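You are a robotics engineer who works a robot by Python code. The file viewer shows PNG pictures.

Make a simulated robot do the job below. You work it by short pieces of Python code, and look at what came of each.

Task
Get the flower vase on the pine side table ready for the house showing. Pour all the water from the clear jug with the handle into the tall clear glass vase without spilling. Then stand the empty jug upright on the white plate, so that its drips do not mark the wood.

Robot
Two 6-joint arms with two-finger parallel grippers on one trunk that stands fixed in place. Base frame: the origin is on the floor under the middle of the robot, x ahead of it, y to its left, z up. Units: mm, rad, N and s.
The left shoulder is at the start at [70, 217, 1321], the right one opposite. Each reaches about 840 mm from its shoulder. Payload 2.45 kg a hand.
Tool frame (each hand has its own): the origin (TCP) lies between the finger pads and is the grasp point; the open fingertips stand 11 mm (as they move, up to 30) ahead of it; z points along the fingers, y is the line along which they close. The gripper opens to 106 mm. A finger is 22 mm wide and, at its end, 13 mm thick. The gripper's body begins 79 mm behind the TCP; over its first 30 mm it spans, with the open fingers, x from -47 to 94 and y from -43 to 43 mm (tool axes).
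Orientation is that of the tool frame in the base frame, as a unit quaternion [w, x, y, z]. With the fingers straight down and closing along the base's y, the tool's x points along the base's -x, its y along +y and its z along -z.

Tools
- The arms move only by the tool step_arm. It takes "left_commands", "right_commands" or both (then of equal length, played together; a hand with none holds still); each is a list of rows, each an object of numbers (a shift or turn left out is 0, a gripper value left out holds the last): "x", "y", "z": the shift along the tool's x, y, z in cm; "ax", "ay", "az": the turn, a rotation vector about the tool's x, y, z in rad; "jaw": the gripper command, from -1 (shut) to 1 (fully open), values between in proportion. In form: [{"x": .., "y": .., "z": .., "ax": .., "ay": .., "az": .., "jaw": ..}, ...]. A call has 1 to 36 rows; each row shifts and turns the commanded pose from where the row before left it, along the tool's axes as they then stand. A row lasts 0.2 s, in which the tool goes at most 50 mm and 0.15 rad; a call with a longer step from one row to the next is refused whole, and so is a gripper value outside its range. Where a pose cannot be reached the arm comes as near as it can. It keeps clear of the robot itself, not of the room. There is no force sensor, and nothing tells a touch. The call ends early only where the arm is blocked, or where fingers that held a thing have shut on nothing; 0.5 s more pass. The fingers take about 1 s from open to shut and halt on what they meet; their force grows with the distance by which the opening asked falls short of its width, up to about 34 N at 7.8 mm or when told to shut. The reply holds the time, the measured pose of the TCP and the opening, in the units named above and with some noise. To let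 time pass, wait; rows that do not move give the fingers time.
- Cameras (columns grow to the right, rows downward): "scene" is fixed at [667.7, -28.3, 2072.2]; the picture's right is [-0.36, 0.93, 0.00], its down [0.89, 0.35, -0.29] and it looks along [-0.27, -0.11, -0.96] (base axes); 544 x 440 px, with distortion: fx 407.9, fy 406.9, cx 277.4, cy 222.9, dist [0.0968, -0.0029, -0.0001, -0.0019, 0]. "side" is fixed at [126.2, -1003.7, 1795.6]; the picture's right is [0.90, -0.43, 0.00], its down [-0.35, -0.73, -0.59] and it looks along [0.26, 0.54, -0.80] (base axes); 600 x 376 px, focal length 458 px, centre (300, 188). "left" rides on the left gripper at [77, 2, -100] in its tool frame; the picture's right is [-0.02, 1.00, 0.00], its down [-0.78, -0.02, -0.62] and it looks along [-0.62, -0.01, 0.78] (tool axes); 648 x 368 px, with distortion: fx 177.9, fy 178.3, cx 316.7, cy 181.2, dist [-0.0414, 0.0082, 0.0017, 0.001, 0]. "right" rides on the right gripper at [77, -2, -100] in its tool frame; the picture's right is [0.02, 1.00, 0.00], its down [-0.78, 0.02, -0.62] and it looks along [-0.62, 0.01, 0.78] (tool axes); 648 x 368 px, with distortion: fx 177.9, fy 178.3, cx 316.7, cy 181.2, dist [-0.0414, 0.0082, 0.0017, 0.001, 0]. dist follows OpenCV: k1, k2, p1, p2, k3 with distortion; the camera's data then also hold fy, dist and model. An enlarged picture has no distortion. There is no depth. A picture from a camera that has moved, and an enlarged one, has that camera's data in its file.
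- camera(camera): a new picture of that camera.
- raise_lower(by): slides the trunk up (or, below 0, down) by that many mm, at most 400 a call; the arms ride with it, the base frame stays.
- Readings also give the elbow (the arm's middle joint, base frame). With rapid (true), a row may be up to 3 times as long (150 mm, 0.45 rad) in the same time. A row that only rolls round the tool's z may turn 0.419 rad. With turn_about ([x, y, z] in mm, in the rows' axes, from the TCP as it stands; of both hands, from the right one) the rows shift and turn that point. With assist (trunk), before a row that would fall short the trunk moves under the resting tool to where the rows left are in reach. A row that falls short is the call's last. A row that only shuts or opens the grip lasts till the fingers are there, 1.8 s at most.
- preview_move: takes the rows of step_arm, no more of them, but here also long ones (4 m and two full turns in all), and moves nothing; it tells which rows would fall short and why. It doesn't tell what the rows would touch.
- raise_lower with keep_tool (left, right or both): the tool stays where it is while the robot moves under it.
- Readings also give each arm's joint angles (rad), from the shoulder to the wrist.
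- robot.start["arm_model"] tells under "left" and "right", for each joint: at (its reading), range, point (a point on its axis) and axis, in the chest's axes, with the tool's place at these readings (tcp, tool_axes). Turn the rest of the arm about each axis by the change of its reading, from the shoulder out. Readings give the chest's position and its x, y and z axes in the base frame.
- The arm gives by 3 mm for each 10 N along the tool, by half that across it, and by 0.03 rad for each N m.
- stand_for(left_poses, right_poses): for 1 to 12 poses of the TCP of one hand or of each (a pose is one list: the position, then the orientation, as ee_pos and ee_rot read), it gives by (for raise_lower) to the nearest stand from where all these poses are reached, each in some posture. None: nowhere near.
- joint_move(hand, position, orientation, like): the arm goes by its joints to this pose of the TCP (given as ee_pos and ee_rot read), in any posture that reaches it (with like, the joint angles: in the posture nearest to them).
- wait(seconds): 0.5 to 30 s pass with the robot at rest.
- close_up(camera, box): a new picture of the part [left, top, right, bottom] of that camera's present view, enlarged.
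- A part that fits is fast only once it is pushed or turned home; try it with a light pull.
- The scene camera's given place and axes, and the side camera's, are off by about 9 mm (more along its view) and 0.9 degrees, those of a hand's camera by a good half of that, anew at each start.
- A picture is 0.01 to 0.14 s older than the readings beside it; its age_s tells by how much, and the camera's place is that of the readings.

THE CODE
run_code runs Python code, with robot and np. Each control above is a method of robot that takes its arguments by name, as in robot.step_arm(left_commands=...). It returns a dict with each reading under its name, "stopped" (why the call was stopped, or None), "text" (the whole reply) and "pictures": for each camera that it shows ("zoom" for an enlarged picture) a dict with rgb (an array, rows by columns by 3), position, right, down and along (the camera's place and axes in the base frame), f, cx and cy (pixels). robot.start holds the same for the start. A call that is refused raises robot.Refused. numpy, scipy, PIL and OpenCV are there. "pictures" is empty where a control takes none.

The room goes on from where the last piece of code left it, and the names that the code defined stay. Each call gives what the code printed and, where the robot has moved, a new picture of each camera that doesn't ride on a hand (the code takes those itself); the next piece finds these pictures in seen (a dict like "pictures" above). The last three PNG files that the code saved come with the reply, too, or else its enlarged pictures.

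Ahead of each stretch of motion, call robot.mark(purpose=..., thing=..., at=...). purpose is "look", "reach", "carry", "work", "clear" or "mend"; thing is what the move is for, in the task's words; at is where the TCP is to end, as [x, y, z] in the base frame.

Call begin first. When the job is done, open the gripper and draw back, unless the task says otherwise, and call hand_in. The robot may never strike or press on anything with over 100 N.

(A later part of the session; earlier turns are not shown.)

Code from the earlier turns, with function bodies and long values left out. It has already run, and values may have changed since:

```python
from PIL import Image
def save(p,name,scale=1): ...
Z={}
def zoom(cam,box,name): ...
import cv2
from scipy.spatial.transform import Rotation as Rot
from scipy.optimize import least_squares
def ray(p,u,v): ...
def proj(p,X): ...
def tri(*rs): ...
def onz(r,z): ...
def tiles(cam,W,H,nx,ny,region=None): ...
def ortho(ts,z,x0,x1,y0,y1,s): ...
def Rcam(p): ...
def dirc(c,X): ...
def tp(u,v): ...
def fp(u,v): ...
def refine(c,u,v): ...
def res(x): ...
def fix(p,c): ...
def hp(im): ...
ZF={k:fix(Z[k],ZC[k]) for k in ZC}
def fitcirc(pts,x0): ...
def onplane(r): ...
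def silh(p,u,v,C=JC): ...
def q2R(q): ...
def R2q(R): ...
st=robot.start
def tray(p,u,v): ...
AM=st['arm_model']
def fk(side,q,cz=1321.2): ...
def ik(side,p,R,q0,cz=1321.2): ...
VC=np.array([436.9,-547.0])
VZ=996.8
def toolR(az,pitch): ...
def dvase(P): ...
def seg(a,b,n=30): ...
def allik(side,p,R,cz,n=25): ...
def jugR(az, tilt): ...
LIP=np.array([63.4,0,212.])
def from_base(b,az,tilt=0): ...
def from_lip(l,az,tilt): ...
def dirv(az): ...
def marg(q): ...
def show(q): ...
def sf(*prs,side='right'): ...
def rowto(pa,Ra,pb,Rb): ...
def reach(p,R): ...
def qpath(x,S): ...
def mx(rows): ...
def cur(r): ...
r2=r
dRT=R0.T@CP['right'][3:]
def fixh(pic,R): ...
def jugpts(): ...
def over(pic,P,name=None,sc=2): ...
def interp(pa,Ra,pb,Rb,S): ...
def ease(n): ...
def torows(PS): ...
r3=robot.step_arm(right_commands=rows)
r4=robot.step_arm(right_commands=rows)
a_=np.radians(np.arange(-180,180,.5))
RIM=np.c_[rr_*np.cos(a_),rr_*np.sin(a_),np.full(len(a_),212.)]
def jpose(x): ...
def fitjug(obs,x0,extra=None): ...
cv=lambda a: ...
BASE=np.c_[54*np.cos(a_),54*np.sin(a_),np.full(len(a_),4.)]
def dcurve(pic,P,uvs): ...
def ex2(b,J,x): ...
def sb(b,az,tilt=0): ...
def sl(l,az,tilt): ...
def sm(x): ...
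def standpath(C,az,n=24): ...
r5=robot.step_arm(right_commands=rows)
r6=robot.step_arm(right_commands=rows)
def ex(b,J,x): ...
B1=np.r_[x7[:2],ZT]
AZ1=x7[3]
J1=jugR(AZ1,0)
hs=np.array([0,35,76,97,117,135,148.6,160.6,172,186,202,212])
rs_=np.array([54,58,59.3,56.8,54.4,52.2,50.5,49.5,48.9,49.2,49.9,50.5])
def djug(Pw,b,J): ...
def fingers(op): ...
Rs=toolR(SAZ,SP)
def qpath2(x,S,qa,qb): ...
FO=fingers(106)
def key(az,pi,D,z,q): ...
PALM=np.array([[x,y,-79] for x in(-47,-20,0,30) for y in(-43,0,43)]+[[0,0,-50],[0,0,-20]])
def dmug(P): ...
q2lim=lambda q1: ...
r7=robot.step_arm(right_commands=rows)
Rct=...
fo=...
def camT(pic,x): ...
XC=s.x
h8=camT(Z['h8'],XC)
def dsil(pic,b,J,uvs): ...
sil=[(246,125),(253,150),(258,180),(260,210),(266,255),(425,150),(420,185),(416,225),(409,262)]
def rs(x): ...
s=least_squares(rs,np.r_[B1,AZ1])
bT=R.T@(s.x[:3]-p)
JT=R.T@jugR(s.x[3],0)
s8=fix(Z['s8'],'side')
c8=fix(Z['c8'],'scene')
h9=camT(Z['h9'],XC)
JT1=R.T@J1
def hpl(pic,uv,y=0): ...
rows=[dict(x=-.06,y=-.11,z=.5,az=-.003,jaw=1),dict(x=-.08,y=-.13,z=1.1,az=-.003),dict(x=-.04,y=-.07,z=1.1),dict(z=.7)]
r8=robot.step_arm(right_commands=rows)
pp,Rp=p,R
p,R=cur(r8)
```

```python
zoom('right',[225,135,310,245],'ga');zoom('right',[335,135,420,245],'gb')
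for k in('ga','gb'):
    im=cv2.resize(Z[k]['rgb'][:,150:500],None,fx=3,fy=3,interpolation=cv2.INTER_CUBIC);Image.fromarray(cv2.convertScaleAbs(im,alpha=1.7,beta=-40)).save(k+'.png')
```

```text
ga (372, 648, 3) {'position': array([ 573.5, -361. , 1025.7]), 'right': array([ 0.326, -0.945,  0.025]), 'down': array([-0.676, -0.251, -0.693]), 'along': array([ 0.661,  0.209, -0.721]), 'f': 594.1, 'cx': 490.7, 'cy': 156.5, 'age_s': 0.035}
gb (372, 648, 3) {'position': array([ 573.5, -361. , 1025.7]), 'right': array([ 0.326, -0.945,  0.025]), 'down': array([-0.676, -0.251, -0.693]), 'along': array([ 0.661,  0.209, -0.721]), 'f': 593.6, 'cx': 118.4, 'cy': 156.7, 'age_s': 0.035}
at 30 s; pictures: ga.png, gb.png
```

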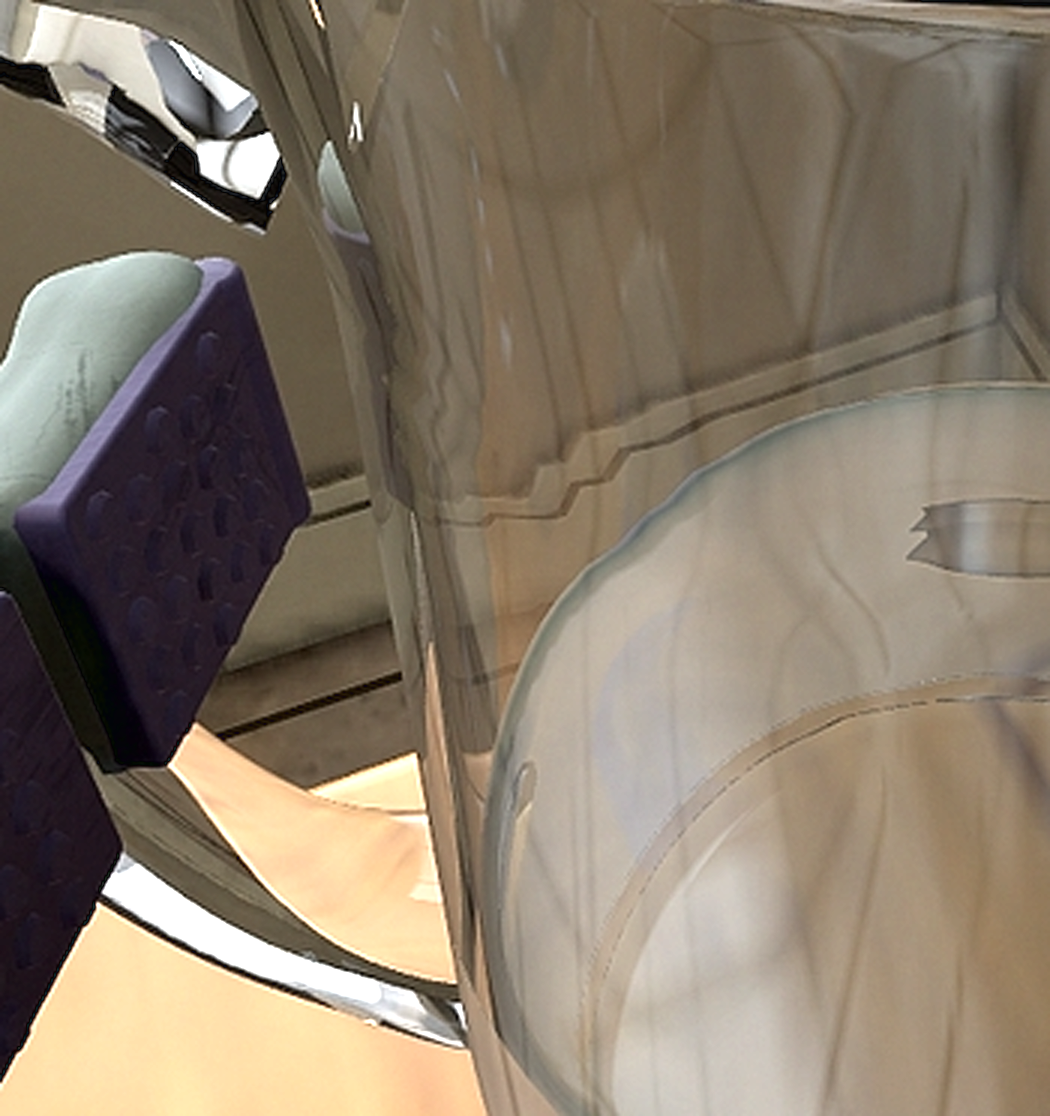

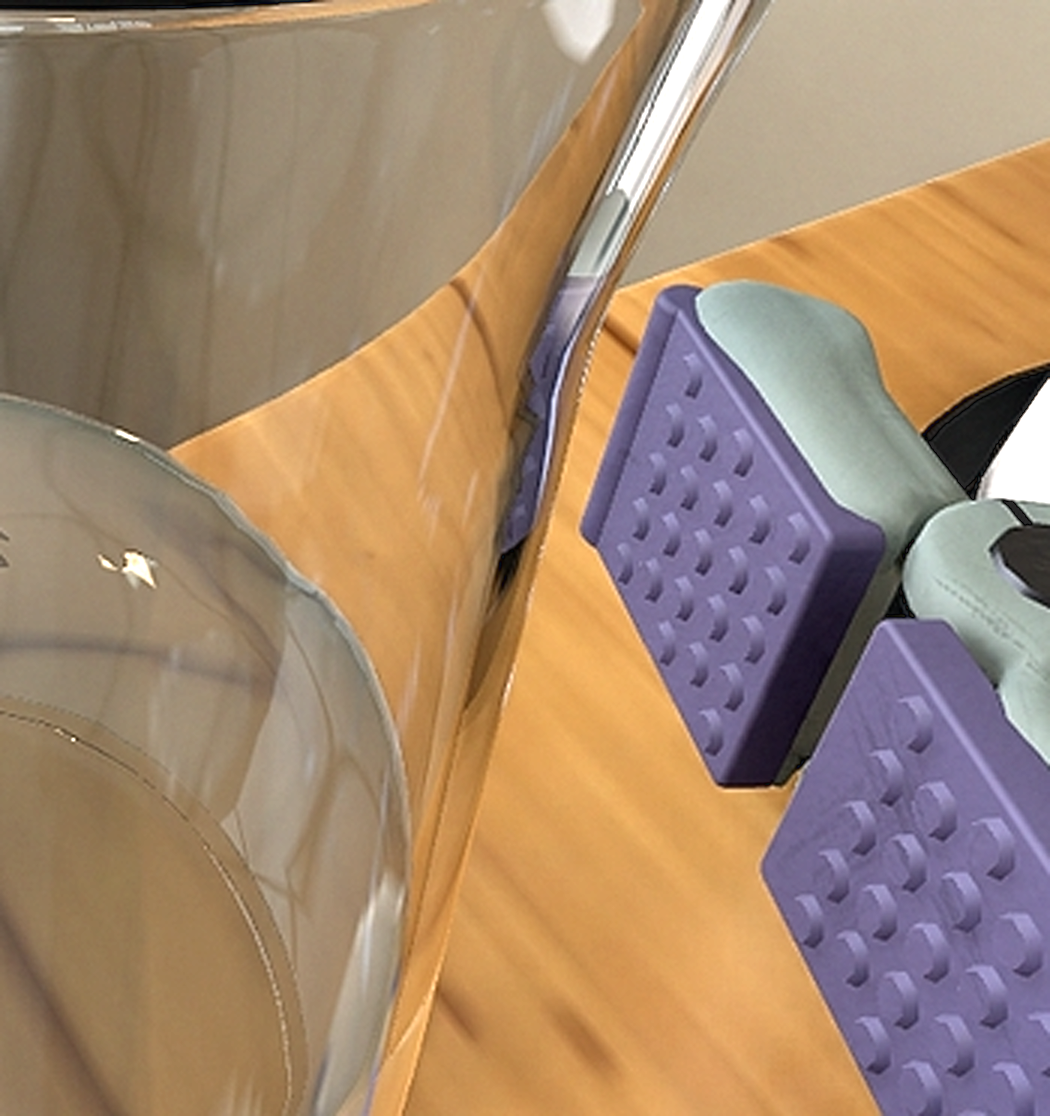

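```python
rows=[dict(y=.07,z=.3,x=-.02),dict(y=.04,z=.6,x=-.02),dict(z=.7),dict(z=.7),dict(z=.4)]
r9=robot.step_arm(right_commands=rows)
pp,Rp=p,R;p,R=cur(r9);print(Rp.T@(p-pp),Rot.from_matrix(Rs.T@R).as_rotvec(),r9['right_opening'])
zoom('right',[140,50,490,300],'h11');zoom('side',[320,80,420,175],'s11');zoom('scene',[135,265,225,335],'c11')
```

```text
[ 1.078  0.589 28.668] [ 0.     0.004 -0.003] 105.5
h11 (372, 648, 3) {'position': array([ 600.8, -352.1, 1022.8]), 'right': array([ 0.328, -0.945,  0.024]), 'down': array([-0.676, -0.252, -0.692]), 'along': array([ 0.66 ,  0.21 , -0.722]), 'f': 252.5, 'cx': 327.6, 'cy': 196.7, 'age_s': 0.047}
s11 (376, 600, 3) {'position': array([  126.2, -1003.7,  1795.6]), 'right': array([ 0.903, -0.43 ,  0.   ]), 'down': array([-0.346, -0.727, -0.594]), 'along': array([ 0.255,  0.536, -0.805]), 'f': 1814.6, 'cx': 22.9, 'cy': 427.5, 'age_s': 0.029}
c11 (442, 544, 3) {'position': array([ 667.7,  -28.3, 2072.2]), 'right': array([-0.363,  0.932,  0.   ]), 'down': array([ 0.892,  0.347, -0.29 ]), 'along': array([-0.27 , -0.105, -0.957]), 'f': 2506.3, 'cx': 862.7, 'cy': -249.5, 'age_s': 0.043}
at 31 s; pictures: scene, side, h11.png, s11.png, c11.png
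```

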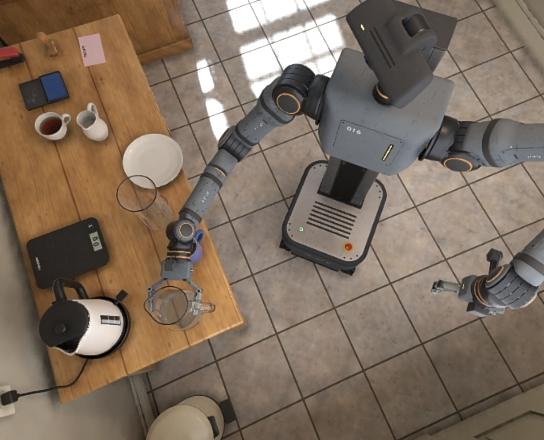

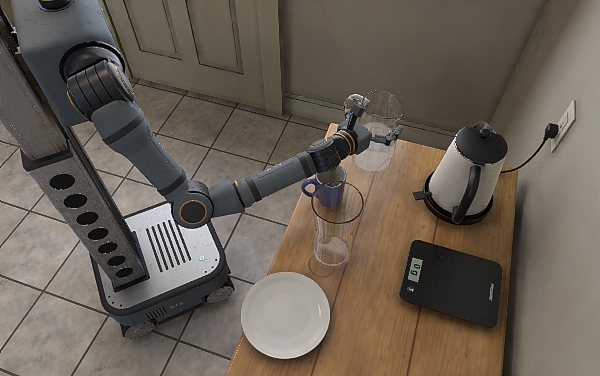

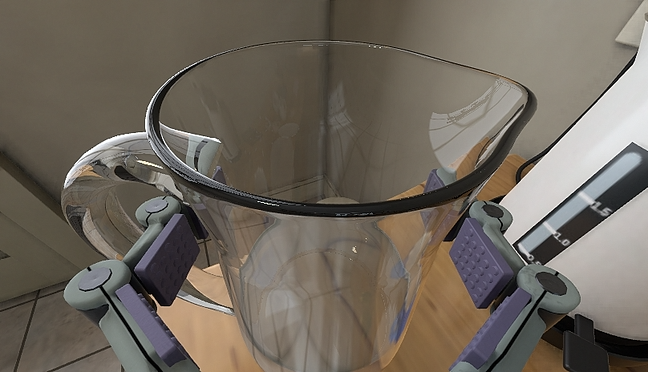

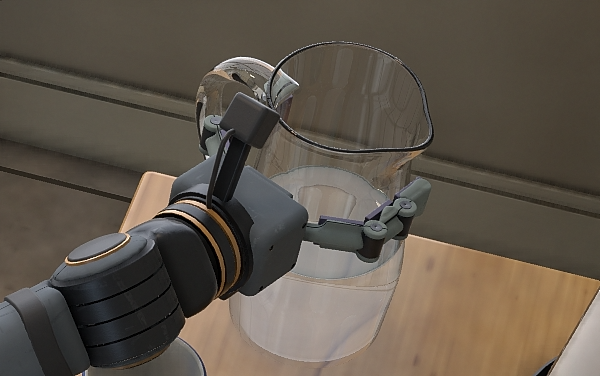

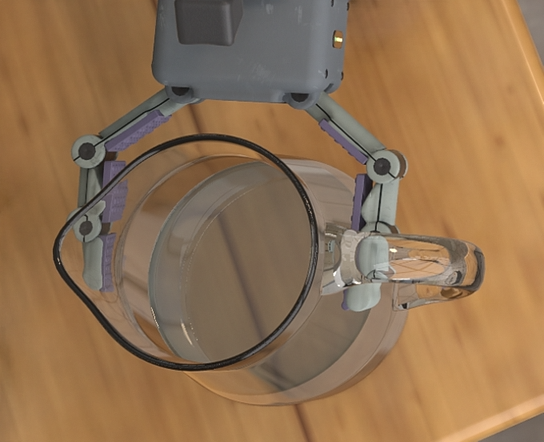

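```python
r10=robot.step_arm(right_commands=[dict(jaw=-1)]);print(r10['right_opening'],r10['right_ee_pos'])
p,R=cur(r10);pgr,Rgr=p,R
assert 94<r10['right_opening']<105
pv,_=sl(np.r_[VC,VZ+35]-35*dirv(-120),-120,45)
robot.mark(purpose='carry',thing='clear jug with the handle',at=pv.round().tolist())
r11=robot.step_arm(right_commands=torows(interp(p,R,p+[0,0,25],R,ease(5))));print(r11['text'])
p,R=cur(r11);print(Rot.from_matrix(Rgr.T@R).as_rotvec())
zoom('right',[140,50,490,300],'h12');zoom('side',[320,80,420,175],'s12');zoom('scene',[135,265,225,335],'c12')
```

```text
101.2 [685.1, -327.1, 932.7]
time: 34.7
left_ee_pos: [403.8, 336.2, 1079.3]
left_ee_rot: [-0.002, 0.0, 1.0, 0.0]
left_opening: 106.1
left_joint angles: [-0.003, 2.365, 0.0, 2.063, 2.299, -1.222, 0.361]
left_elbow: [100.1, 425.7, 1388.5]
right_ee_pos: [684.4, -326.7, 958.9]
right_ee_rot: [-0.107, 0.743, 0.125, 0.649]
right_opening: 101.2
right_joint angles: [0.236, 0.574, 0.0, 1.569, -1.817, 0.49, -0.74]
right_elbow: [155.5, -379.5, 941.3]
right joints allow a turn about the tool's z of: [3.665, -2.269]
trunk travel left (down, up): [-649.0, 291.0]
chest position: [5.0, -1.4, 1176.6]
chest axes: [[1.0, 0.0, -0.005], [0.0, 1.0, 0.0012], [0.005, -0.0012, 1.0]]
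[-0.     0.003 -0.   ]
h12 (372, 648, 3) {'position': array([ 598.8, -352.8, 1048.2]), 'right': array([ 0.326, -0.945,  0.024]), 'down': array([-0.677, -0.251, -0.692]), 'along': array([ 0.66 ,  0.209, -0.722]), 'f': 252.5, 'cx': 327.6, 'cy': 196.7, 'age_s': 0.051}
s12 (376, 600, 3) {'position': array([  126.2, -1003.7,  1795.6]), 'right': array([ 0.903, -0.43 ,  0.   ]), 'down': array([-0.346, -0.727, -0.594]), 'along': array([ 0.255,  0.536, -0.805]), 'f': 1814.6, 'cx': 22.9, 'cy': 427.5, 'age_s': 0.033}
c12 (442, 544, 3) {'position': array([ 667.7,  -28.3, 2072.2]), 'right': array([-0.363,  0.932,  0.   ]), 'down': array([ 0.892,  0.347, -0.29 ]), 'along': array([-0.27 , -0.105, -0.957]), 'f': 2506.3, 'cx': 862.7, 'cy': -249.5, 'age_s': 0.014}
at 35 s; pictures: scene, side, h12.png, s12.png, c12.png
```

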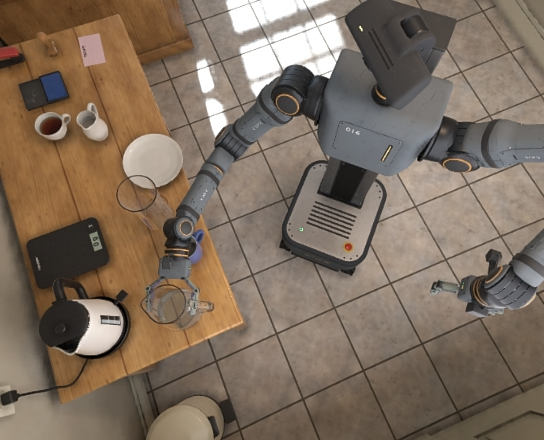

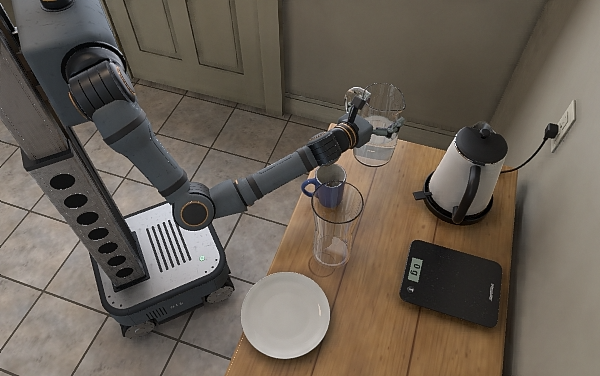

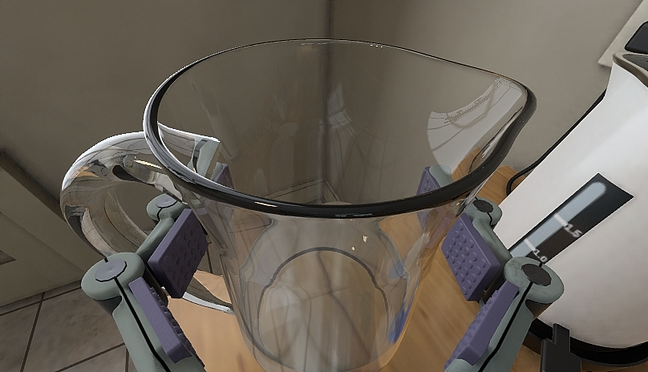

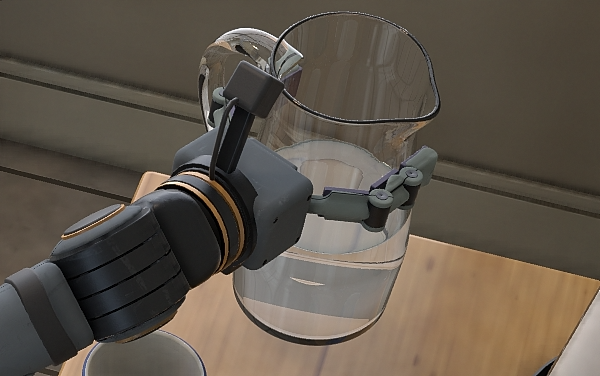

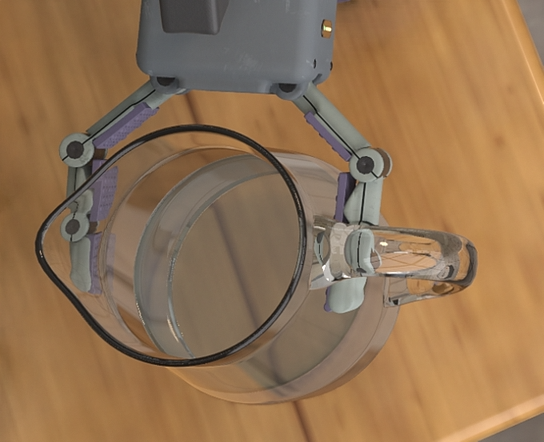

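```python
h12=camT(Z['h12'],XC);s12=fix(Z['s12'],'side');c12=fix(Z['c12'],'scene')
def ex(b,J,x):
    return list((proj(s12,b+J@LIP)[0]-[435,110])/2)+list((proj(c12,b+J@LIP)[0]-[38,245])/2)+dcurve(s12,BASE@J.T+b,[(240,305),(272,335),(315,345),(355,335),(380,312)])
xj,e=fitjug([(s12,[(340,13),(275,55),(300,104),(365,122),(412,38),(431,72),(298,24),(408,120)]),(c12,[(195,128),(303,245),(185,362),(268,158),(268,325),(108,338),(112,164)])],np.r_[B1+[0,0,25],AZ1,0,0],ex);print(xj,e)
bj,Jj=jpose(xj);print('fixed: lip in tool',R.T@(bj+Jj@LIP-p),'base',R.T@(bj-p))
def rs(x):
    b=R.T@(x[:3]-p);J=R.T@jugR(x[3],0)
    return dcurve(h12,RIM@J.T+b,[(152,115),(200,185),(320,210),(420,199),(470,178),(200,62),(320,40)])+list((proj(h12,b+J@LIP)[0]-[531,97])/2)
s=least_squares(rs,np.r_[bj,AZ1]);print(s.x,np.round(s.fun,1));print('hand: lip in tool',R.T@(s.x[:3]+jugR(s.x[3],0)@LIP-p))
print('at grasp: lip',Rgr.T@(B1+J1@LIP-pgr),'base',Rgr.T@(B1-pgr))
g=np.mgrid[-64:64:2.,-60:60:2.,8:212:2.].reshape(3,-1).T+1
ang=np.arctan2(g[:,1],g[:,0]);ri=np.interp(g[:,2],hs,rs_)-3+14.4*np.exp(-(ang/.33)**2)*np.clip((g[:,2]-172)/40,0,1)**1.5
g=g[np.hypot(g[:,0],g[:,1])<ri];V0=(g[:,2]<95).sum()*8e-3;print('V0',V0)
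def cap(t):
    up=jugR(0,t)[2];return ((g-[62,0,212])@up<0).sum()*8e-3
print([(t,round(cap(t))) for t in range(50,104,3)])
print([silh(ZF['c'],*uv,VC) for uv in[(312,95),(315,115),(317,140),(315,165),(399,100),(393,125),(383,150),(378,175)]])
```

```text
[ 682.798 -332.327  801.737  -67.698   -0.456    0.21 ] [-0.5  3.2  1.5 -0.3 -0.1 -0.8  0.4 -0.1  0.2  0.5  3.2  2.   0.2  2.7  2.9  0.1  1.9 -1.9  0.5  0.6 -0.6 -0.7  0.5 -0. ]
fixed: lip in tool [54.546 66.631 -7.932] base [-156.191    4.292   17.905]
[ 679.073 -328.094  802.28   -71.66 ] [ 2.4 -2.2  0.1  0.5  0.1 -2.1 -2.   0.6 -0.8]
hand: lip in tool [ 53.84   63.166 -13.543]
at grasp: lip [55.442 65.757 -8.741] base [-154.813    1.852   17.194]
V0 814.4
[(50, 1155), (53, 1081), (56, 995), (59, 895), (62, 776), (65, 651), (68, 529), (71, 412), (74, 304), (77, 207), (80, 122), (83, 55), (86, 10), (89, 0), (92, 0), (95, 0), (98, 0), (101, 0)]
[array([ 52.3, 199. ]), array([ 47.1, 152.2]), array([42.6, 88.7]), array([43.2, 18.6]), array([-55.7, 213.2]), array([-54.7, 154.6]), array([-48.4,  87. ]), array([-48.3,  15.7])]
at 35 s; pictures: none, as the robot has not moved
```

```python
# grip frame: x = horizontal closing axis, z = up
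azg=np.degrees(np.arctan2(R[1,1],R[0,1]));Jg=jugR(azg,0);GRs=Jg.T@R;LT=np.array([54.5,64.,-10.]);BT=R.T@(p+R@LT-Jj@LIP);JRT=R.T@jugR(azg+2,0)
print(azg,GRs,BT)
def sl(l,az,tilt):
    Rn=jugR(az,tilt)@GRs;return l-Rn@LT,Rn
OFF=np.array([-2.,2.,0])   # fixed-camera frame -> robot frame
PAZ=-120;CZ=1406
l0=np.r_[VC,VZ+32]+OFF-24*dirv(PAZ)
pe,Re=sl(l0,PAZ,52)
qa=np.array(r11['right_joint angles']);qb,e=ik('right',pe,Re,[-.44,.61,0,1.71,-1.43,-.54,0],CZ);print(show(qb),e,pe)
JP=np.array([[r*np.cos(a),r*np.sin(a),h] for h,r in zip(np.linspace(0,212,12),np.interp(np.linspace(0,212,12),hs,rs_)) for a in np.radians(np.arange(0,360,20))]+[[65,0,212],[57,0,198]])
JPT=JP@JRT.T+BT
def ang(Rn): return Rot.from_matrix(Rn@GRs.T).as_euler('ZYX',degrees=True)
def rs(x):
    Sg=np.linspace(0,1,21);Q=qpath2(x,Sg,qa,qb);Fk=[fk('right',q,CZ) for q in Q];r=[]
    for i in range(20):
        r+=list((Fk[i+1][0]-Fk[i][0])/15)+list(Rot.from_matrix(Fk[i][1].T@Fk[i+1][1]).as_rotvec()/.15)+list((Q[i+1]-Q[i])/.5)
    for s_,q,f in zip(Sg[1:-1],Q[1:-1],Fk[1:-1]):
        a=ang(f[1]);W=JPT@f[1].T+f[0]
        r+=[a[2]/.5,(a[1]-52*s_**2)/8,min(0,dvase(W)-min(60,20+150*(1-s_)))/5,min(0,dmug(W)-35)/5]
    return r
s=least_squares(rs,np.zeros(18),max_nfev=60);xq=s.x
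S=sm(np.linspace(0,1,33));Q=qpath2(xq,S,qa,qb);Fk=[fk('right',q,CZ) for q in Q]
for q,f in list(zip(Q,Fk))[::2]:
    W=JPT@f[1].T+f[0];print(show(q),f[0].round(),ang(f[1]).round(1),round(dvase(W)),round(dmug(W)),round(dvase(np.vstack([FO,PALM])@f[1].T+f[0])),round(dvase(seg(f[2][4],f[2][5]))))
robot.mark(purpose='carry',thing='clear jug with the handle',at=pe.round().tolist())
r12=robot.raise_lower(by=230);print(r12['text'])
p,R=cur(r12);d0=p-Fk[0][0];print(d0)
dr=Rot.from_matrix(R@Fk[0][1].T).as_rotvec()
PS=[(f[0]+(1-s_)*d0,Rot.from_rotvec((1-s_)*dr).as_matrix()@f[1]) for s_,f in zip(S,Fk)];rows=torows(PS)
print(mx(rows),robot.preview_move(right_commands=rows)['text'])
zoom('right',[140,50,490,300],'h13')
```

```text
-71.06274214432038 [[-0.003  1.     0.   ]
 [ 0.135  0.     0.991]
 [ 0.991  0.003 -0.135]] [865.243 535.9   423.015]
[-0.45, 0.61, 1.79, -1.29, -0.57, -0.28] 3.2575778734933035e-13 [ 490.646 -453.549 1044.886]
[0.24, 0.57, 1.57, -1.82, 0.49, -0.74] [ 680. -326. 1193.] [-71.1  -0.2   0.3] 1293 1374 241 228
[0.23, 0.58, 1.57, -1.82, 0.48, -0.73] [ 679. -328. 1191.] [-71.5  -0.1   0.3] 1290 1371 238 227
[0.2, 0.59, 1.59, -1.83, 0.46, -0.7] [ 673. -332. 1186.] [-72.5   0.1   0.1] 1280 1363 230 225
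[0.16, 0.61, 1.61, -1.85, 0.41, -0.66] [ 665. -339. 1179.] [-73.9   0.6   0. ] 1264 1351 216 222
[0.1, 0.65, 1.64, -1.85, 0.36, -0.62] [ 653. -347. 1169.] [-75.6   1.3  -0. ] 1244 1335 199 216
[0.02, 0.69, 1.67, -1.83, 0.29, -0.58] [ 638. -356. 1157.] [-77.2   2.7  -0. ] 1218 1315 178 208
[-0.06, 0.74, 1.69, -1.77, 0.21, -0.56] [ 621. -368. 1144.] [-78.9   5.1  -0. ] 1187 1291 154 195
[-0.15, 0.79, 1.71, -1.65, 0.11, -0.57] [ 602. -381. 1129.] [-81.3   8.7  -0. ] 1151 1264 128 181
[-0.23, 0.82, 1.73, -1.51, 0.01, -0.6] [ 584. -395. 1113.] [-84.8  13.3   0. ] 1110 1235 104 170
[-0.3, 0.83, 1.75, -1.38, -0.1, -0.62] [ 566. -407. 1098.] [-89.6  18.9   0. ] 1066 1205 85 164
[-0.36, 0.81, 1.77, -1.3, -0.21, -0.61] [ 549. -417. 1084.] [-95.6  25.1  -0. ] 1023 1177 64 164
[-0.4, 0.77, 1.78, -1.26, -0.31, -0.56] [ 534. -427. 1072.] [-101.9   31.8   -0. ] 985 1154 43 169
[-0.43, 0.72, 1.79, -1.25, -0.4, -0.48] [ 520. -436. 1062.] [-107.9   38.2   -0. ] 957 1136 29 174
[-0.44, 0.68, 1.79, -1.26, -0.47, -0.4] [ 508. -444. 1055.] [-113.    43.9    0. ] 940 1123 18 180
[-0.45, 0.64, 1.79, -1.28, -0.52, -0.33] [ 499. -449. 1049.] [-116.8   48.3    0.1] 931 1116 8 185
[-0.45, 0.62, 1.79, -1.29, -0.56, -0.29] [ 493. -452. 1046.] [-119.2   51.1    0. ] 927 1112 2 188
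[-0.45, 0.61, 1.79, -1.29, -0.57, -0.28] [ 491. -454. 1045.] [-120.   52.    0.] 926 1111 1 189
time: 38.2
left_ee_pos: [405.3, 335.4, 1307.8]
left_ee_rot: [-0.002, 0.0, 1.0, 0.0]
left_opening: 106.1
left_joint angles: [0.0, 2.36, 0.0, 2.065, 2.295, -1.225, 0.363]
left_elbow: [99.8, 425.0, 1616.4]
right_ee_pos: [685.8, -326.6, 1186.5]
right_ee_rot: [-0.107, 0.744, 0.125, 0.648]
right_opening: 101.2
right_joint angles: [0.232, 0.576, 0.0, 1.573, -1.819, 0.489, -0.737]
right_elbow: [157.3, -378.2, 1171.0]
trunk travel left (down, up): [-879.0, 61.0]
chest position: [8.1, -1.4, 1405.0]
chest axes: [[1.0, 0.0, -0.0054], [0.0, 1.0, 0.0013], [0.0054, -0.0013, 1.0]]
[ 5.584 -0.234 -6.53 ]
(np.float64(1.37833867886241), np.float64(0.08011812562117518)) every row is in reach
h13 (372, 648, 3) {'position': array([ 599.9, -352.5, 1277.3]), 'right': array([ 0.326, -0.945,  0.025]), 'down': array([-0.676, -0.252, -0.693]), 'along': array([ 0.661,  0.209, -0.721]), 'f': 252.5, 'cx': 327.6, 'cy': 196.7, 'age_s': 0.038}
at 38 s; pictures: scene, side, h13.png
```

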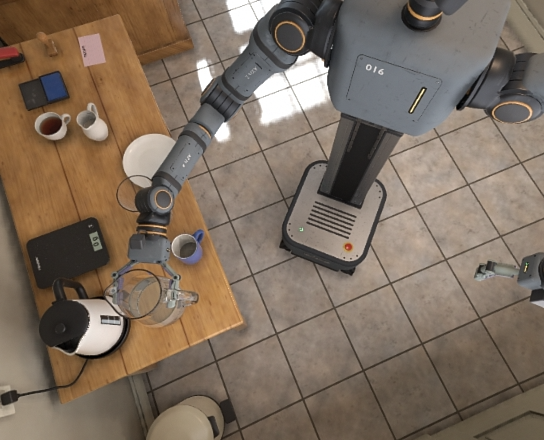

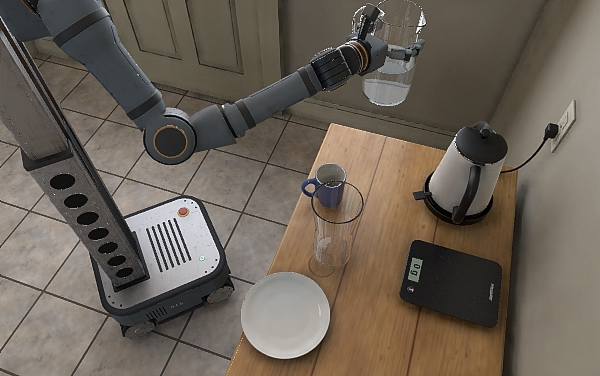

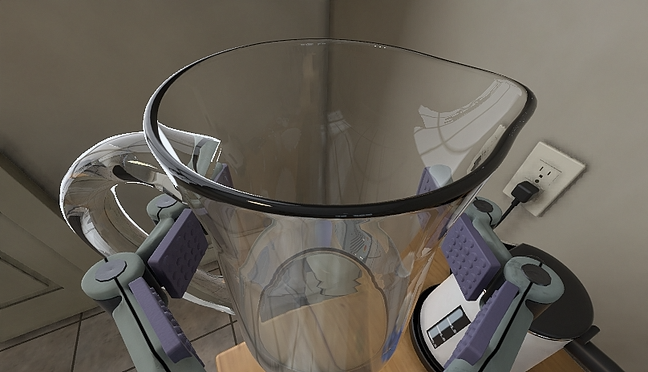

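```python
BT=LT-JRT@LIP;JPT=JP@JRT.T+BT;print(BT)
CH={'c':np.array(r12['chest position'])-[1.2,0,0],'A':Rot.from_rotvec([0.0016,0.0044,0]).as_matrix()}
def fk(side,q,cz=None):
    m=AM[side];R=np.eye(3);t=np.zeros(3);pts=[]
    for i in range(7):
        p=np.array(m['point'][i]);a=np.array(m['axis'][i],float)
        pts.append(R@p+t)
        if np.linalg.norm(a)>0:
            Ri=Rot.from_rotvec(a/np.linalg.norm(a)*(q[i]-m['at'][i])).as_matrix()
            t=R@(p-Ri@p)+t;R=R@Ri
    C=CH['c'];A=CH['A']
    return A@(R@m['tcp']+t)+C,A@R@np.array(m['tool_axes']).T,np.array(pts)@A.T+C
FG=np.vstack([fingers(101),PALM[:12]])
def clear(pn,Rn): return round(dvase(JPT@Rn.T+pn)),round(dvase(FG@Rn.T+pn)),round(dmug(JPT@Rn.T+pn))
def lipat(t): return np.r_[VC,VZ+np.interp(t,[50,60,70,80,90,115],[54,43,35,28,25,25])]+OFF-np.interp(t,[60,85,100],[22,22,14])*dirv(PAZ)
for t in (50,55,60,65,70,80,90,100,112): print(t,clear(*sl(lipat(t),PAZ,t)))
T0=50
pe,Re=sl(lipat(T0),PAZ,T0)
qa=np.array(r12['right_joint angles']);qb,e=ik('right',pe,Re,qb)
def rs(x):
    Sg=np.linspace(0,1,21);Q=qpath2(x,Sg,qa,qb);Fk=[fk('right',q) for q in Q];r=[]
    for i in range(20):
        r+=list((Fk[i+1][0]-Fk[i][0])/15)+list(Rot.from_matrix(Fk[i][1].T@Fk[i+1][1]).as_rotvec()/.15)+list((Q[i+1]-Q[i])/.5)
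    for s_,q,f in zip(Sg[1:-1],Q[1:-1],Fk[1:-1]):
        a=ang(f[1]);W=JPT@f[1].T+f[0]
        r+=[a[2]/.5,(a[1]-T0*s_**1.7)/8,min(0,dvase(W)-min(60,20+150*(1-s_)))/5,min(0,dmug(W)-40)/5]
    return r
s=least_squares(rs,xq,max_nfev=60);xq=s.x
S=sm(np.linspace(0,1,33));Q=qpath2(xq,S,qa,qb);Fk=[fk('right',q) for q in Q]
for q,f in list(zip(Q,Fk))[::2]: print(show(q),f[0].round(),ang(f[1]).round(1),clear(f[0],f[1]))
p,R=cur(r12);d0=p-Fk[0][0];dr=Rot.from_matrix(R@Fk[0][1].T).as_rotvec();print(d0,dr)
PS=[(f[0]+(1-s_)*d0,Rot.from_rotvec((1-s_)*dr).as_matrix()@f[1]) for s_,f in zip(S,Fk)];rows=torows(PS)
print(mx(rows),robot.preview_move(right_commands=rows)['text'])
```

```text
[-155.654   -0.049   16.396]
50 (35, 17, 47)
55 (35, 17, 56)
60 (36, 17, 67)
65 (37, 17, 81)
70 (33, 17, 95)
80 (26, 18, 124)
90 (23, 22, 151)
100 (23, 27, 173)
112 (24, 36, 182)
[0.23, 0.58, 1.57, -1.82, 0.49, -0.74] [ 683. -326. 1189.] [-71.1  -0.1   0.1] (222, 241, 181)
[0.22, 0.58, 1.58, -1.82, 0.48, -0.73] [ 682. -327. 1188.] [-71.4  -0.    0.1] (220, 238, 179)
[0.2, 0.6, 1.59, -1.82, 0.46, -0.71] [ 676. -332. 1184.] [-72.1   0.4   0.1] (213, 230, 172)
[0.15, 0.62, 1.61, -1.81, 0.42, -0.68] [ 668. -338. 1177.] [-73.3   1.1   0. ] (202, 217, 161)
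[0.09, 0.66, 1.64, -1.79, 0.36, -0.65] [ 655. -347. 1169.] [-74.6   2.2   0. ] (188, 200, 148)
[0.02, 0.71, 1.67, -1.74, 0.29, -0.62] [ 640. -357. 1159.] [-76.1   4.   -0. ] (170, 180, 132)
[-0.07, 0.78, 1.7, -1.65, 0.21, -0.61] [ 621. -369. 1147.] [-77.9   6.8  -0. ] (151, 156, 116)
[-0.17, 0.84, 1.73, -1.52, 0.1, -0.62] [ 602. -382. 1134.] [-80.5  10.8  -0. ] (133, 131, 99)
[-0.26, 0.88, 1.76, -1.38, -0.02, -0.64] [ 584. -395. 1122.] [-84.6  15.7   0. ] (116, 109, 83)
[-0.34, 0.9, 1.79, -1.26, -0.15, -0.65] [ 566. -407. 1109.] [-90.   21.1   0. ] (101, 92, 69)
[-0.4, 0.88, 1.82, -1.18, -0.27, -0.63] [ 550. -418. 1097.] [-96.3  26.9  -0. ] (90, 75, 58)
[-0.44, 0.84, 1.84, -1.14, -0.38, -0.59] [ 534. -428. 1086.] [-102.7   32.8   -0. ] (76, 57, 50)
[-0.47, 0.8, 1.86, -1.14, -0.47, -0.53] [ 520. -437. 1078.] [-108.6   38.4    0. ] (63, 43, 47)
[-0.48, 0.76, 1.86, -1.15, -0.54, -0.46] [ 508. -445. 1072.] [-113.4   43.2    0. ] (52, 32, 46)
[-0.49, 0.73, 1.87, -1.16, -0.59, -0.41] [ 498. -450. 1068.] [-117.    46.9    0. ] (42, 24, 46)
[-0.5, 0.71, 1.87, -1.17, -0.62, -0.37] [ 492. -454. 1065.] [-119.2   49.2    0. ] (37, 18, 46)
[-0.5, 0.7, 1.87, -1.17, -0.63, -0.36] [ 490. -455. 1064.] [-120.   50.   -0.] (35, 17, 47)
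[ 2.559 -0.831 -2.841] [0.001 0.006 0.001]
(np.float64(1.3312114871860417), np.float64(0.07632792988667898)) every row is in reach
at 38 s; pictures: scene, side
```

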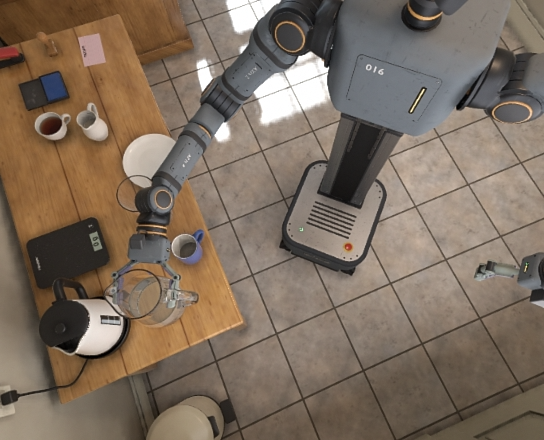

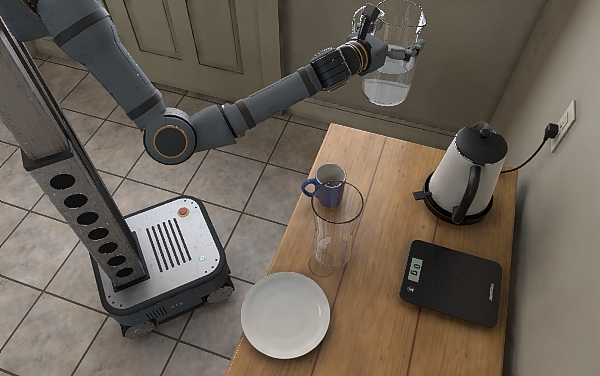

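```python
robot.mark(purpose='carry',thing='clear jug with the handle',at=pe.round().tolist())
r13=robot.step_arm(right_commands=rows);print(r13['text'])
p,R=cur(r13);print(p-pe,ang(R),p+R@LT-lipat(T0))
zoom('right',[140,50,490,300],'h14');zoom('side',[280,95,410,235],'s14');zoom('scene',[100,160,210,280],'c14')
```

```text
time: 45.0
left_ee_pos: [403.8, 334.8, 1309.1]
left_ee_rot: [-0.002, 0.0, 1.0, 0.0]
left_opening: 106.1
left_joint angles: [-0.007, 2.367, 0.0, 2.061, 2.3, -1.222, 0.358]
left_elbow: [100.9, 423.8, 1616.2]
right_ee_pos: [487.5, -455.1, 1064.0]
right_ee_rot: [-0.151, 0.591, -0.445, 0.655]
right_opening: 101.2
right_joint angles: [-0.515, 0.719, 0.0, 1.883, -1.148, -0.642, -0.365]
right_elbow: [-14.0, -413.2, 1200.8]
right joints allow a turn about the tool's z of: [3.316, -2.618]
trunk travel left (down, up): [-879.0, 61.0]
chest position: [4.9, -2.8, 1405.7]
chest axes: [[1.0, 0.0, -0.0036], [0.0, 1.0, 0.0016], [0.0036, -0.0016, 1.0]]
[-2.402 -0.262  0.023] [-120.488   49.835   -0.733] [-2.423 -0.295  0.282]
h14 (372, 648, 3) {'position': array([ 377.6, -468.8, 1124.8]), 'right': array([-0.33 , -0.574, -0.75 ]), 'down': array([-0.373,  0.809, -0.455]), 'along': array([ 0.867,  0.129, -0.481]), 'f': 252.5, 'cx': 327.6, 'cy': 196.7, 'age_s': 0.03}
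s14 (376, 600, 3) {'position': array([  126.2, -1003.7,  1795.6]), 'right': array([ 0.903, -0.43 ,  0.   ]), 'down': array([-0.346, -0.727, -0.594]), 'along': array([ 0.255,  0.536, -0.805]), 'f': 1231.3, 'cx': 179.1, 'cy': 249.8, 'age_s': 0.045}
c14 (442, 544, 3) {'position': array([ 667.7,  -28.3, 2072.2]), 'right': array([-0.363,  0.932,  0.   ]), 'down': array([ 0.892,  0.347, -0.29 ]), 'along': array([-0.27 , -0.105, -0.957]), 'f': 1505.7, 'cx': 716.5, 'cy': 231.3, 'age_s': 0.027}
at 45 s; pictures: scene, side, h14.png, s14.png, c14.png
```

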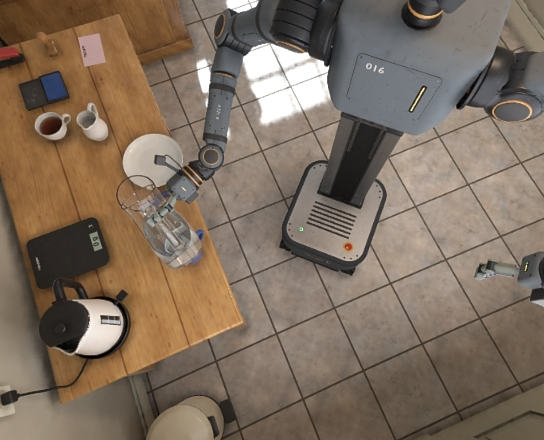

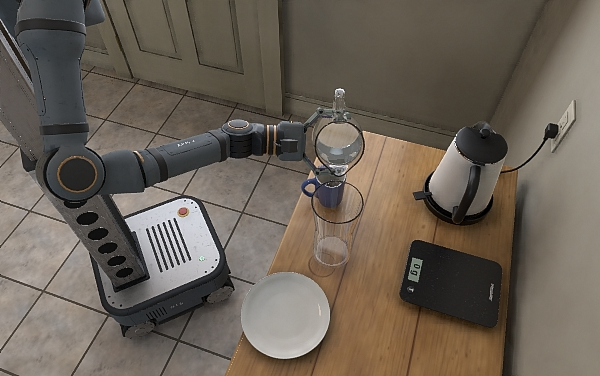

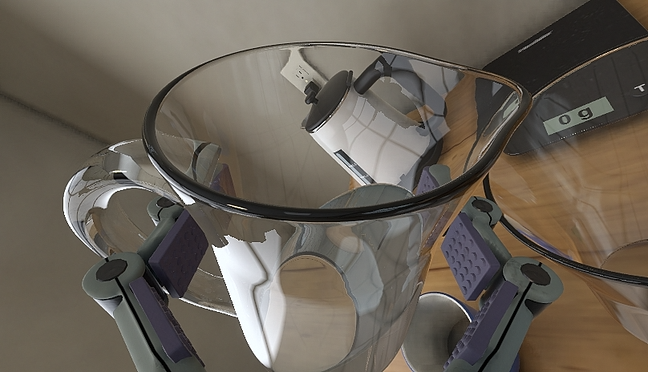

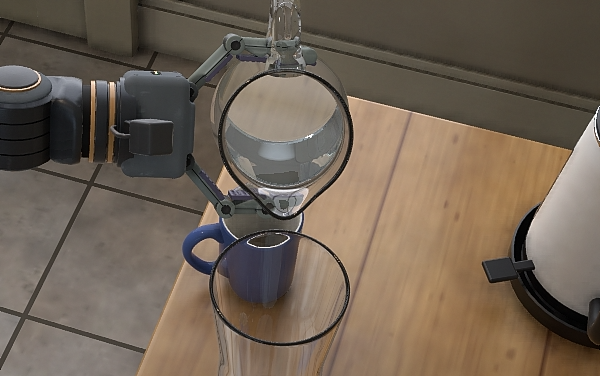

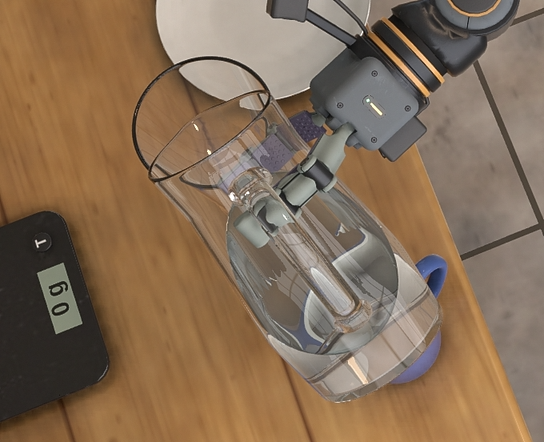

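```python
s14=fix(Z['s14'],'side');c14=fix(Z['c14'],'scene');h14=camT(Z['h14'],XC)
def ex(b,J,x):
    return list((proj(s14,b+J@LIP)[0]-[282,218])/2)+dcurve(c14,BASE@J.T+b,[(345,402),(400,374),(435,335)])+list((R.T@(b-p)-BT)/5)
xj,e=fitjug([(s14,[(285,72),(221,130),(351,135),(240,88),(332,92),(235,178),(333,180)]),(c14,[(152,178),(170,143),(210,110),(250,93),(270,97),(240,137),(195,166)])],np.r_[p+R@BT,-118,50,0],ex);print(xj,e)
bj,Jj=jpose(xj);L=bj+Jj@LIP;print('lip rel vase',jugR(PAZ,0).T@(L-np.r_[VC,VZ]),'lip in tool',R.T@(L-p))
VR=np.c_[53.7*np.cos(a_),53.7*np.sin(a_),0*a_]
s=least_squares(lambda x:dcurve(h14,(VR+x-p)@R,[(487,185),(520,238),(580,270),(640,283),(540,92),(590,60),(640,40)]),np.r_[VC,VZ]);print(s.x,s.fun.round(1),'hand: lip rel vase',jugR(PAZ,0).T@(p+R@[53.8,62.5,-13]-s.x))
P=np.vstack([jugpts()@Jj.T+bj,(VR+np.r_[VC,VZ])[::20]]);over(s14,P,'o2.png');over(c14,P,'o3.png');
```

```text
[ 545.401 -353.482  958.682 -116.5     48.287    2.97 ] [ 1.1  1.4 -0.1 -0.8  1.5  1.   0.6  0.6 -0.4  0.7 -0.9  0.7 -1.1  0.1  0.2  1.3 -0.3  0.1  0.2 -0.   0.9  1. ]
lip rel vase [-21.315  -1.534  55.429] lip in tool [55.641 63.076 -6.987]
[ 431.772 -544.067  998.934] [ 0.5 -0.1 -1.   0.7  0.3 -0.8  0.3] hand: lip rel vase [-22.476  -1.836  53.13 ]
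at 45 s; pictures: o2.png, o3.png
```

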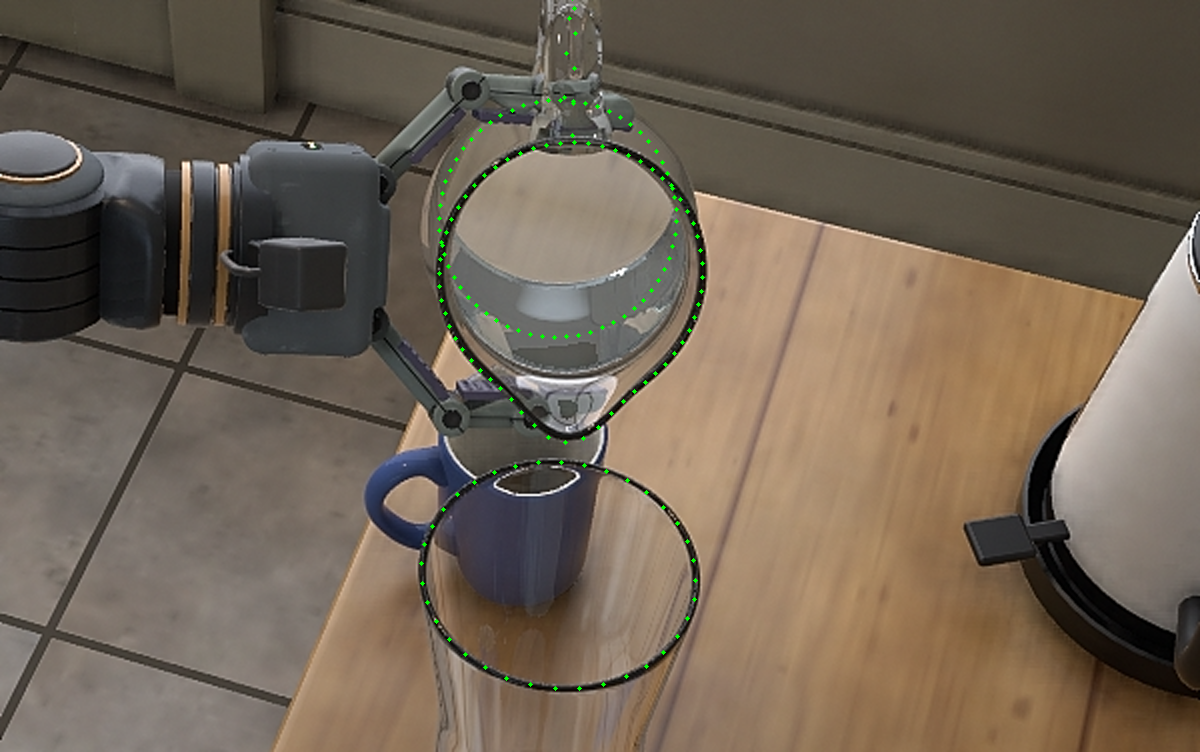

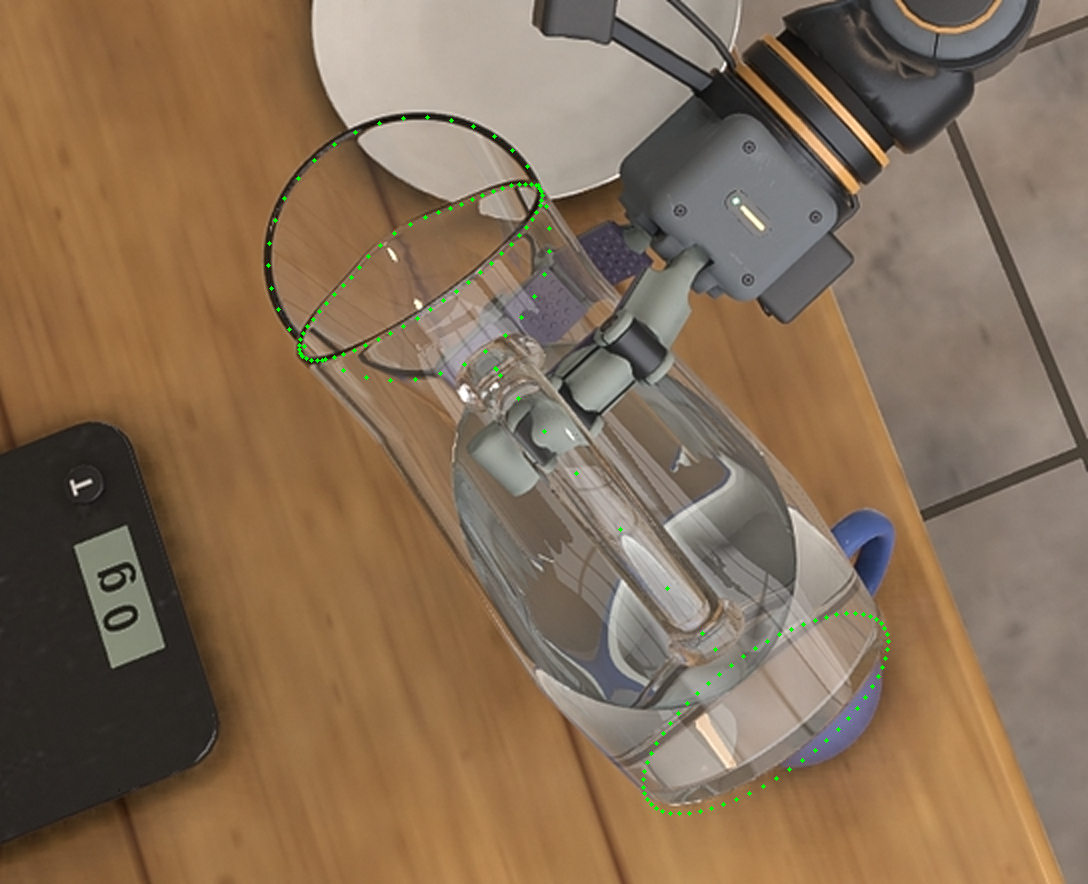

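```python
def pourrows(ts): return torows([sl(lipat(t),PAZ,t) for t in ts])
dts=np.r_[.5,1,1.3,1.3,1.3,1.3,1.2,1,.8,.6,.5,.4,np.full(22,.31)]
ts=T0+np.r_[0,np.cumsum(dts)];T1=ts[-1];print(T1,len(dts))
print(robot.preview_move(right_commands=pourrows(np.linspace(50,116,34)))['text'])
robot.mark(purpose='work',thing='pour the water from the clear jug into the tall clear glass vase',at=sl(lipat(113),PAZ,113)[0].round().tolist())
r14=robot.step_arm(right_commands=pourrows(ts))
zoom('side',[280,110,400,280],'s15');zoom('right',[380,70,640,330],'h15')
p,R=cur(r14);print(r14['time'],r14['stopped'],r14['right_opening'],ang(R),p+R@LT-lipat(T1))
```

```text
68.02 34
every row is in reach
s15 (376, 600, 3) {'position': array([  126.2, -1003.7,  1795.6]), 'right': array([ 0.903, -0.43 ,  0.   ]), 'down': array([-0.346, -0.727, -0.594]), 'along': array([ 0.255,  0.536, -0.805]), 'f': 1014.0, 'cx': 211.5, 'cy': 172.5, 'age_s': 0.034}
h15 (372, 648, 3) {'position': array([ 367.2, -485.7, 1106.3]), 'right': array([-0.195, -0.341, -0.92 ]), 'down': array([-0.31 ,  0.911, -0.272]), 'along': array([ 0.93 ,  0.232, -0.283]), 'f': 243.6, 'cx': 176.3, 'cy': 160.1, 'age_s': 0.041}
52.7 None 101.2 [-119.724   68.469    0.036] [0.316 0.809 0.139]
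at 53 s; pictures: scene, side, s15.png, h15.png
```

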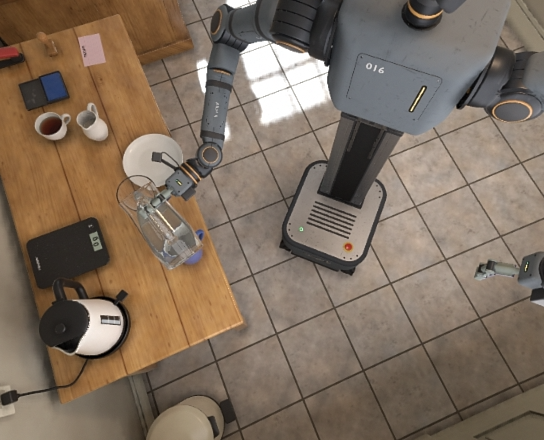

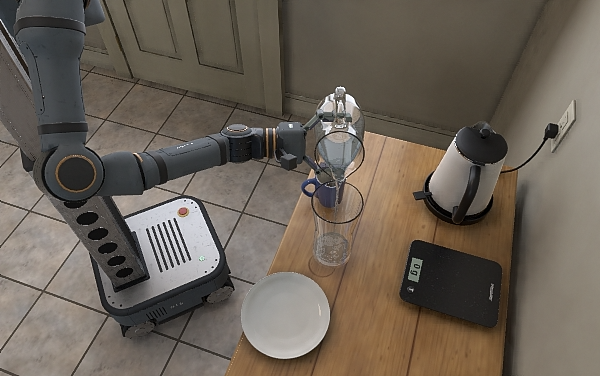

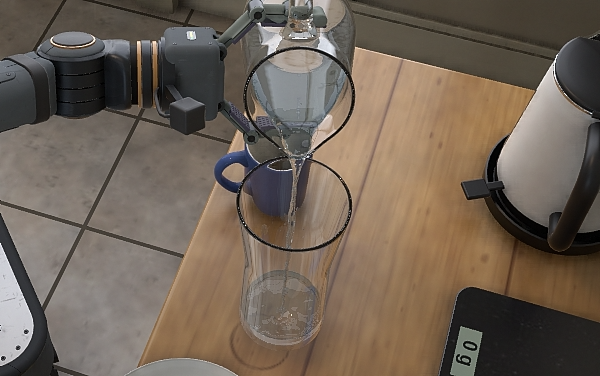

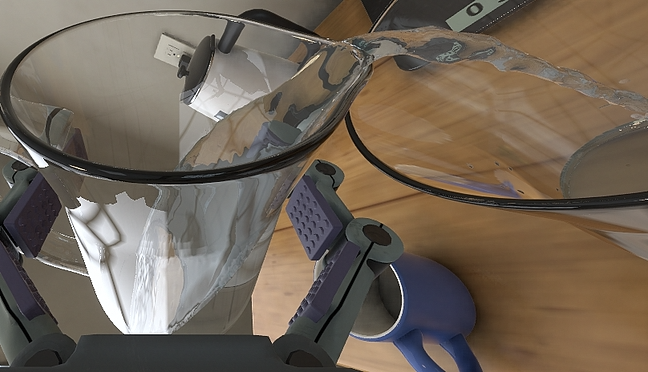

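```python
ts=T1+np.r_[0,np.cumsum(np.linspace(.33,.42,36))];T2=ts[-1];print(T2)
r15=robot.step_arm(right_commands=pourrows(ts))
zoom('side',[280,110,400,280],'s16');zoom('right',[380,70,640,330],'h16')
p,R=cur(r15);print(r15['time'],r15['stopped'],r15['right_opening'],ang(R),p+R@LT-lipat(T2))
```

```text
81.52
s16 (376, 600, 3) {'position': array([  126.2, -1003.7,  1795.6]), 'right': array([ 0.903, -0.43 ,  0.   ]), 'down': array([-0.346, -0.727, -0.594]), 'along': array([ 0.255,  0.536, -0.805]), 'f': 1014.0, 'cx': 211.5, 'cy': 172.5, 'age_s': 0.027}
h16 (372, 648, 3) {'position': array([ 357.8, -501. , 1094.3]), 'right': array([-0.079, -0.137, -0.987]), 'down': array([-0.29 ,  0.951, -0.109]), 'along': array([ 0.954,  0.277, -0.115]), 'f': 243.6, 'cx': 176.3, 'cy': 160.1, 'age_s': 0.024}
64.6 None 101.2 [-121.854   82.275   -2.084] [1.338 3.23  0.391]
at 65 s; pictures: scene, side, s16.png, h16.png
```

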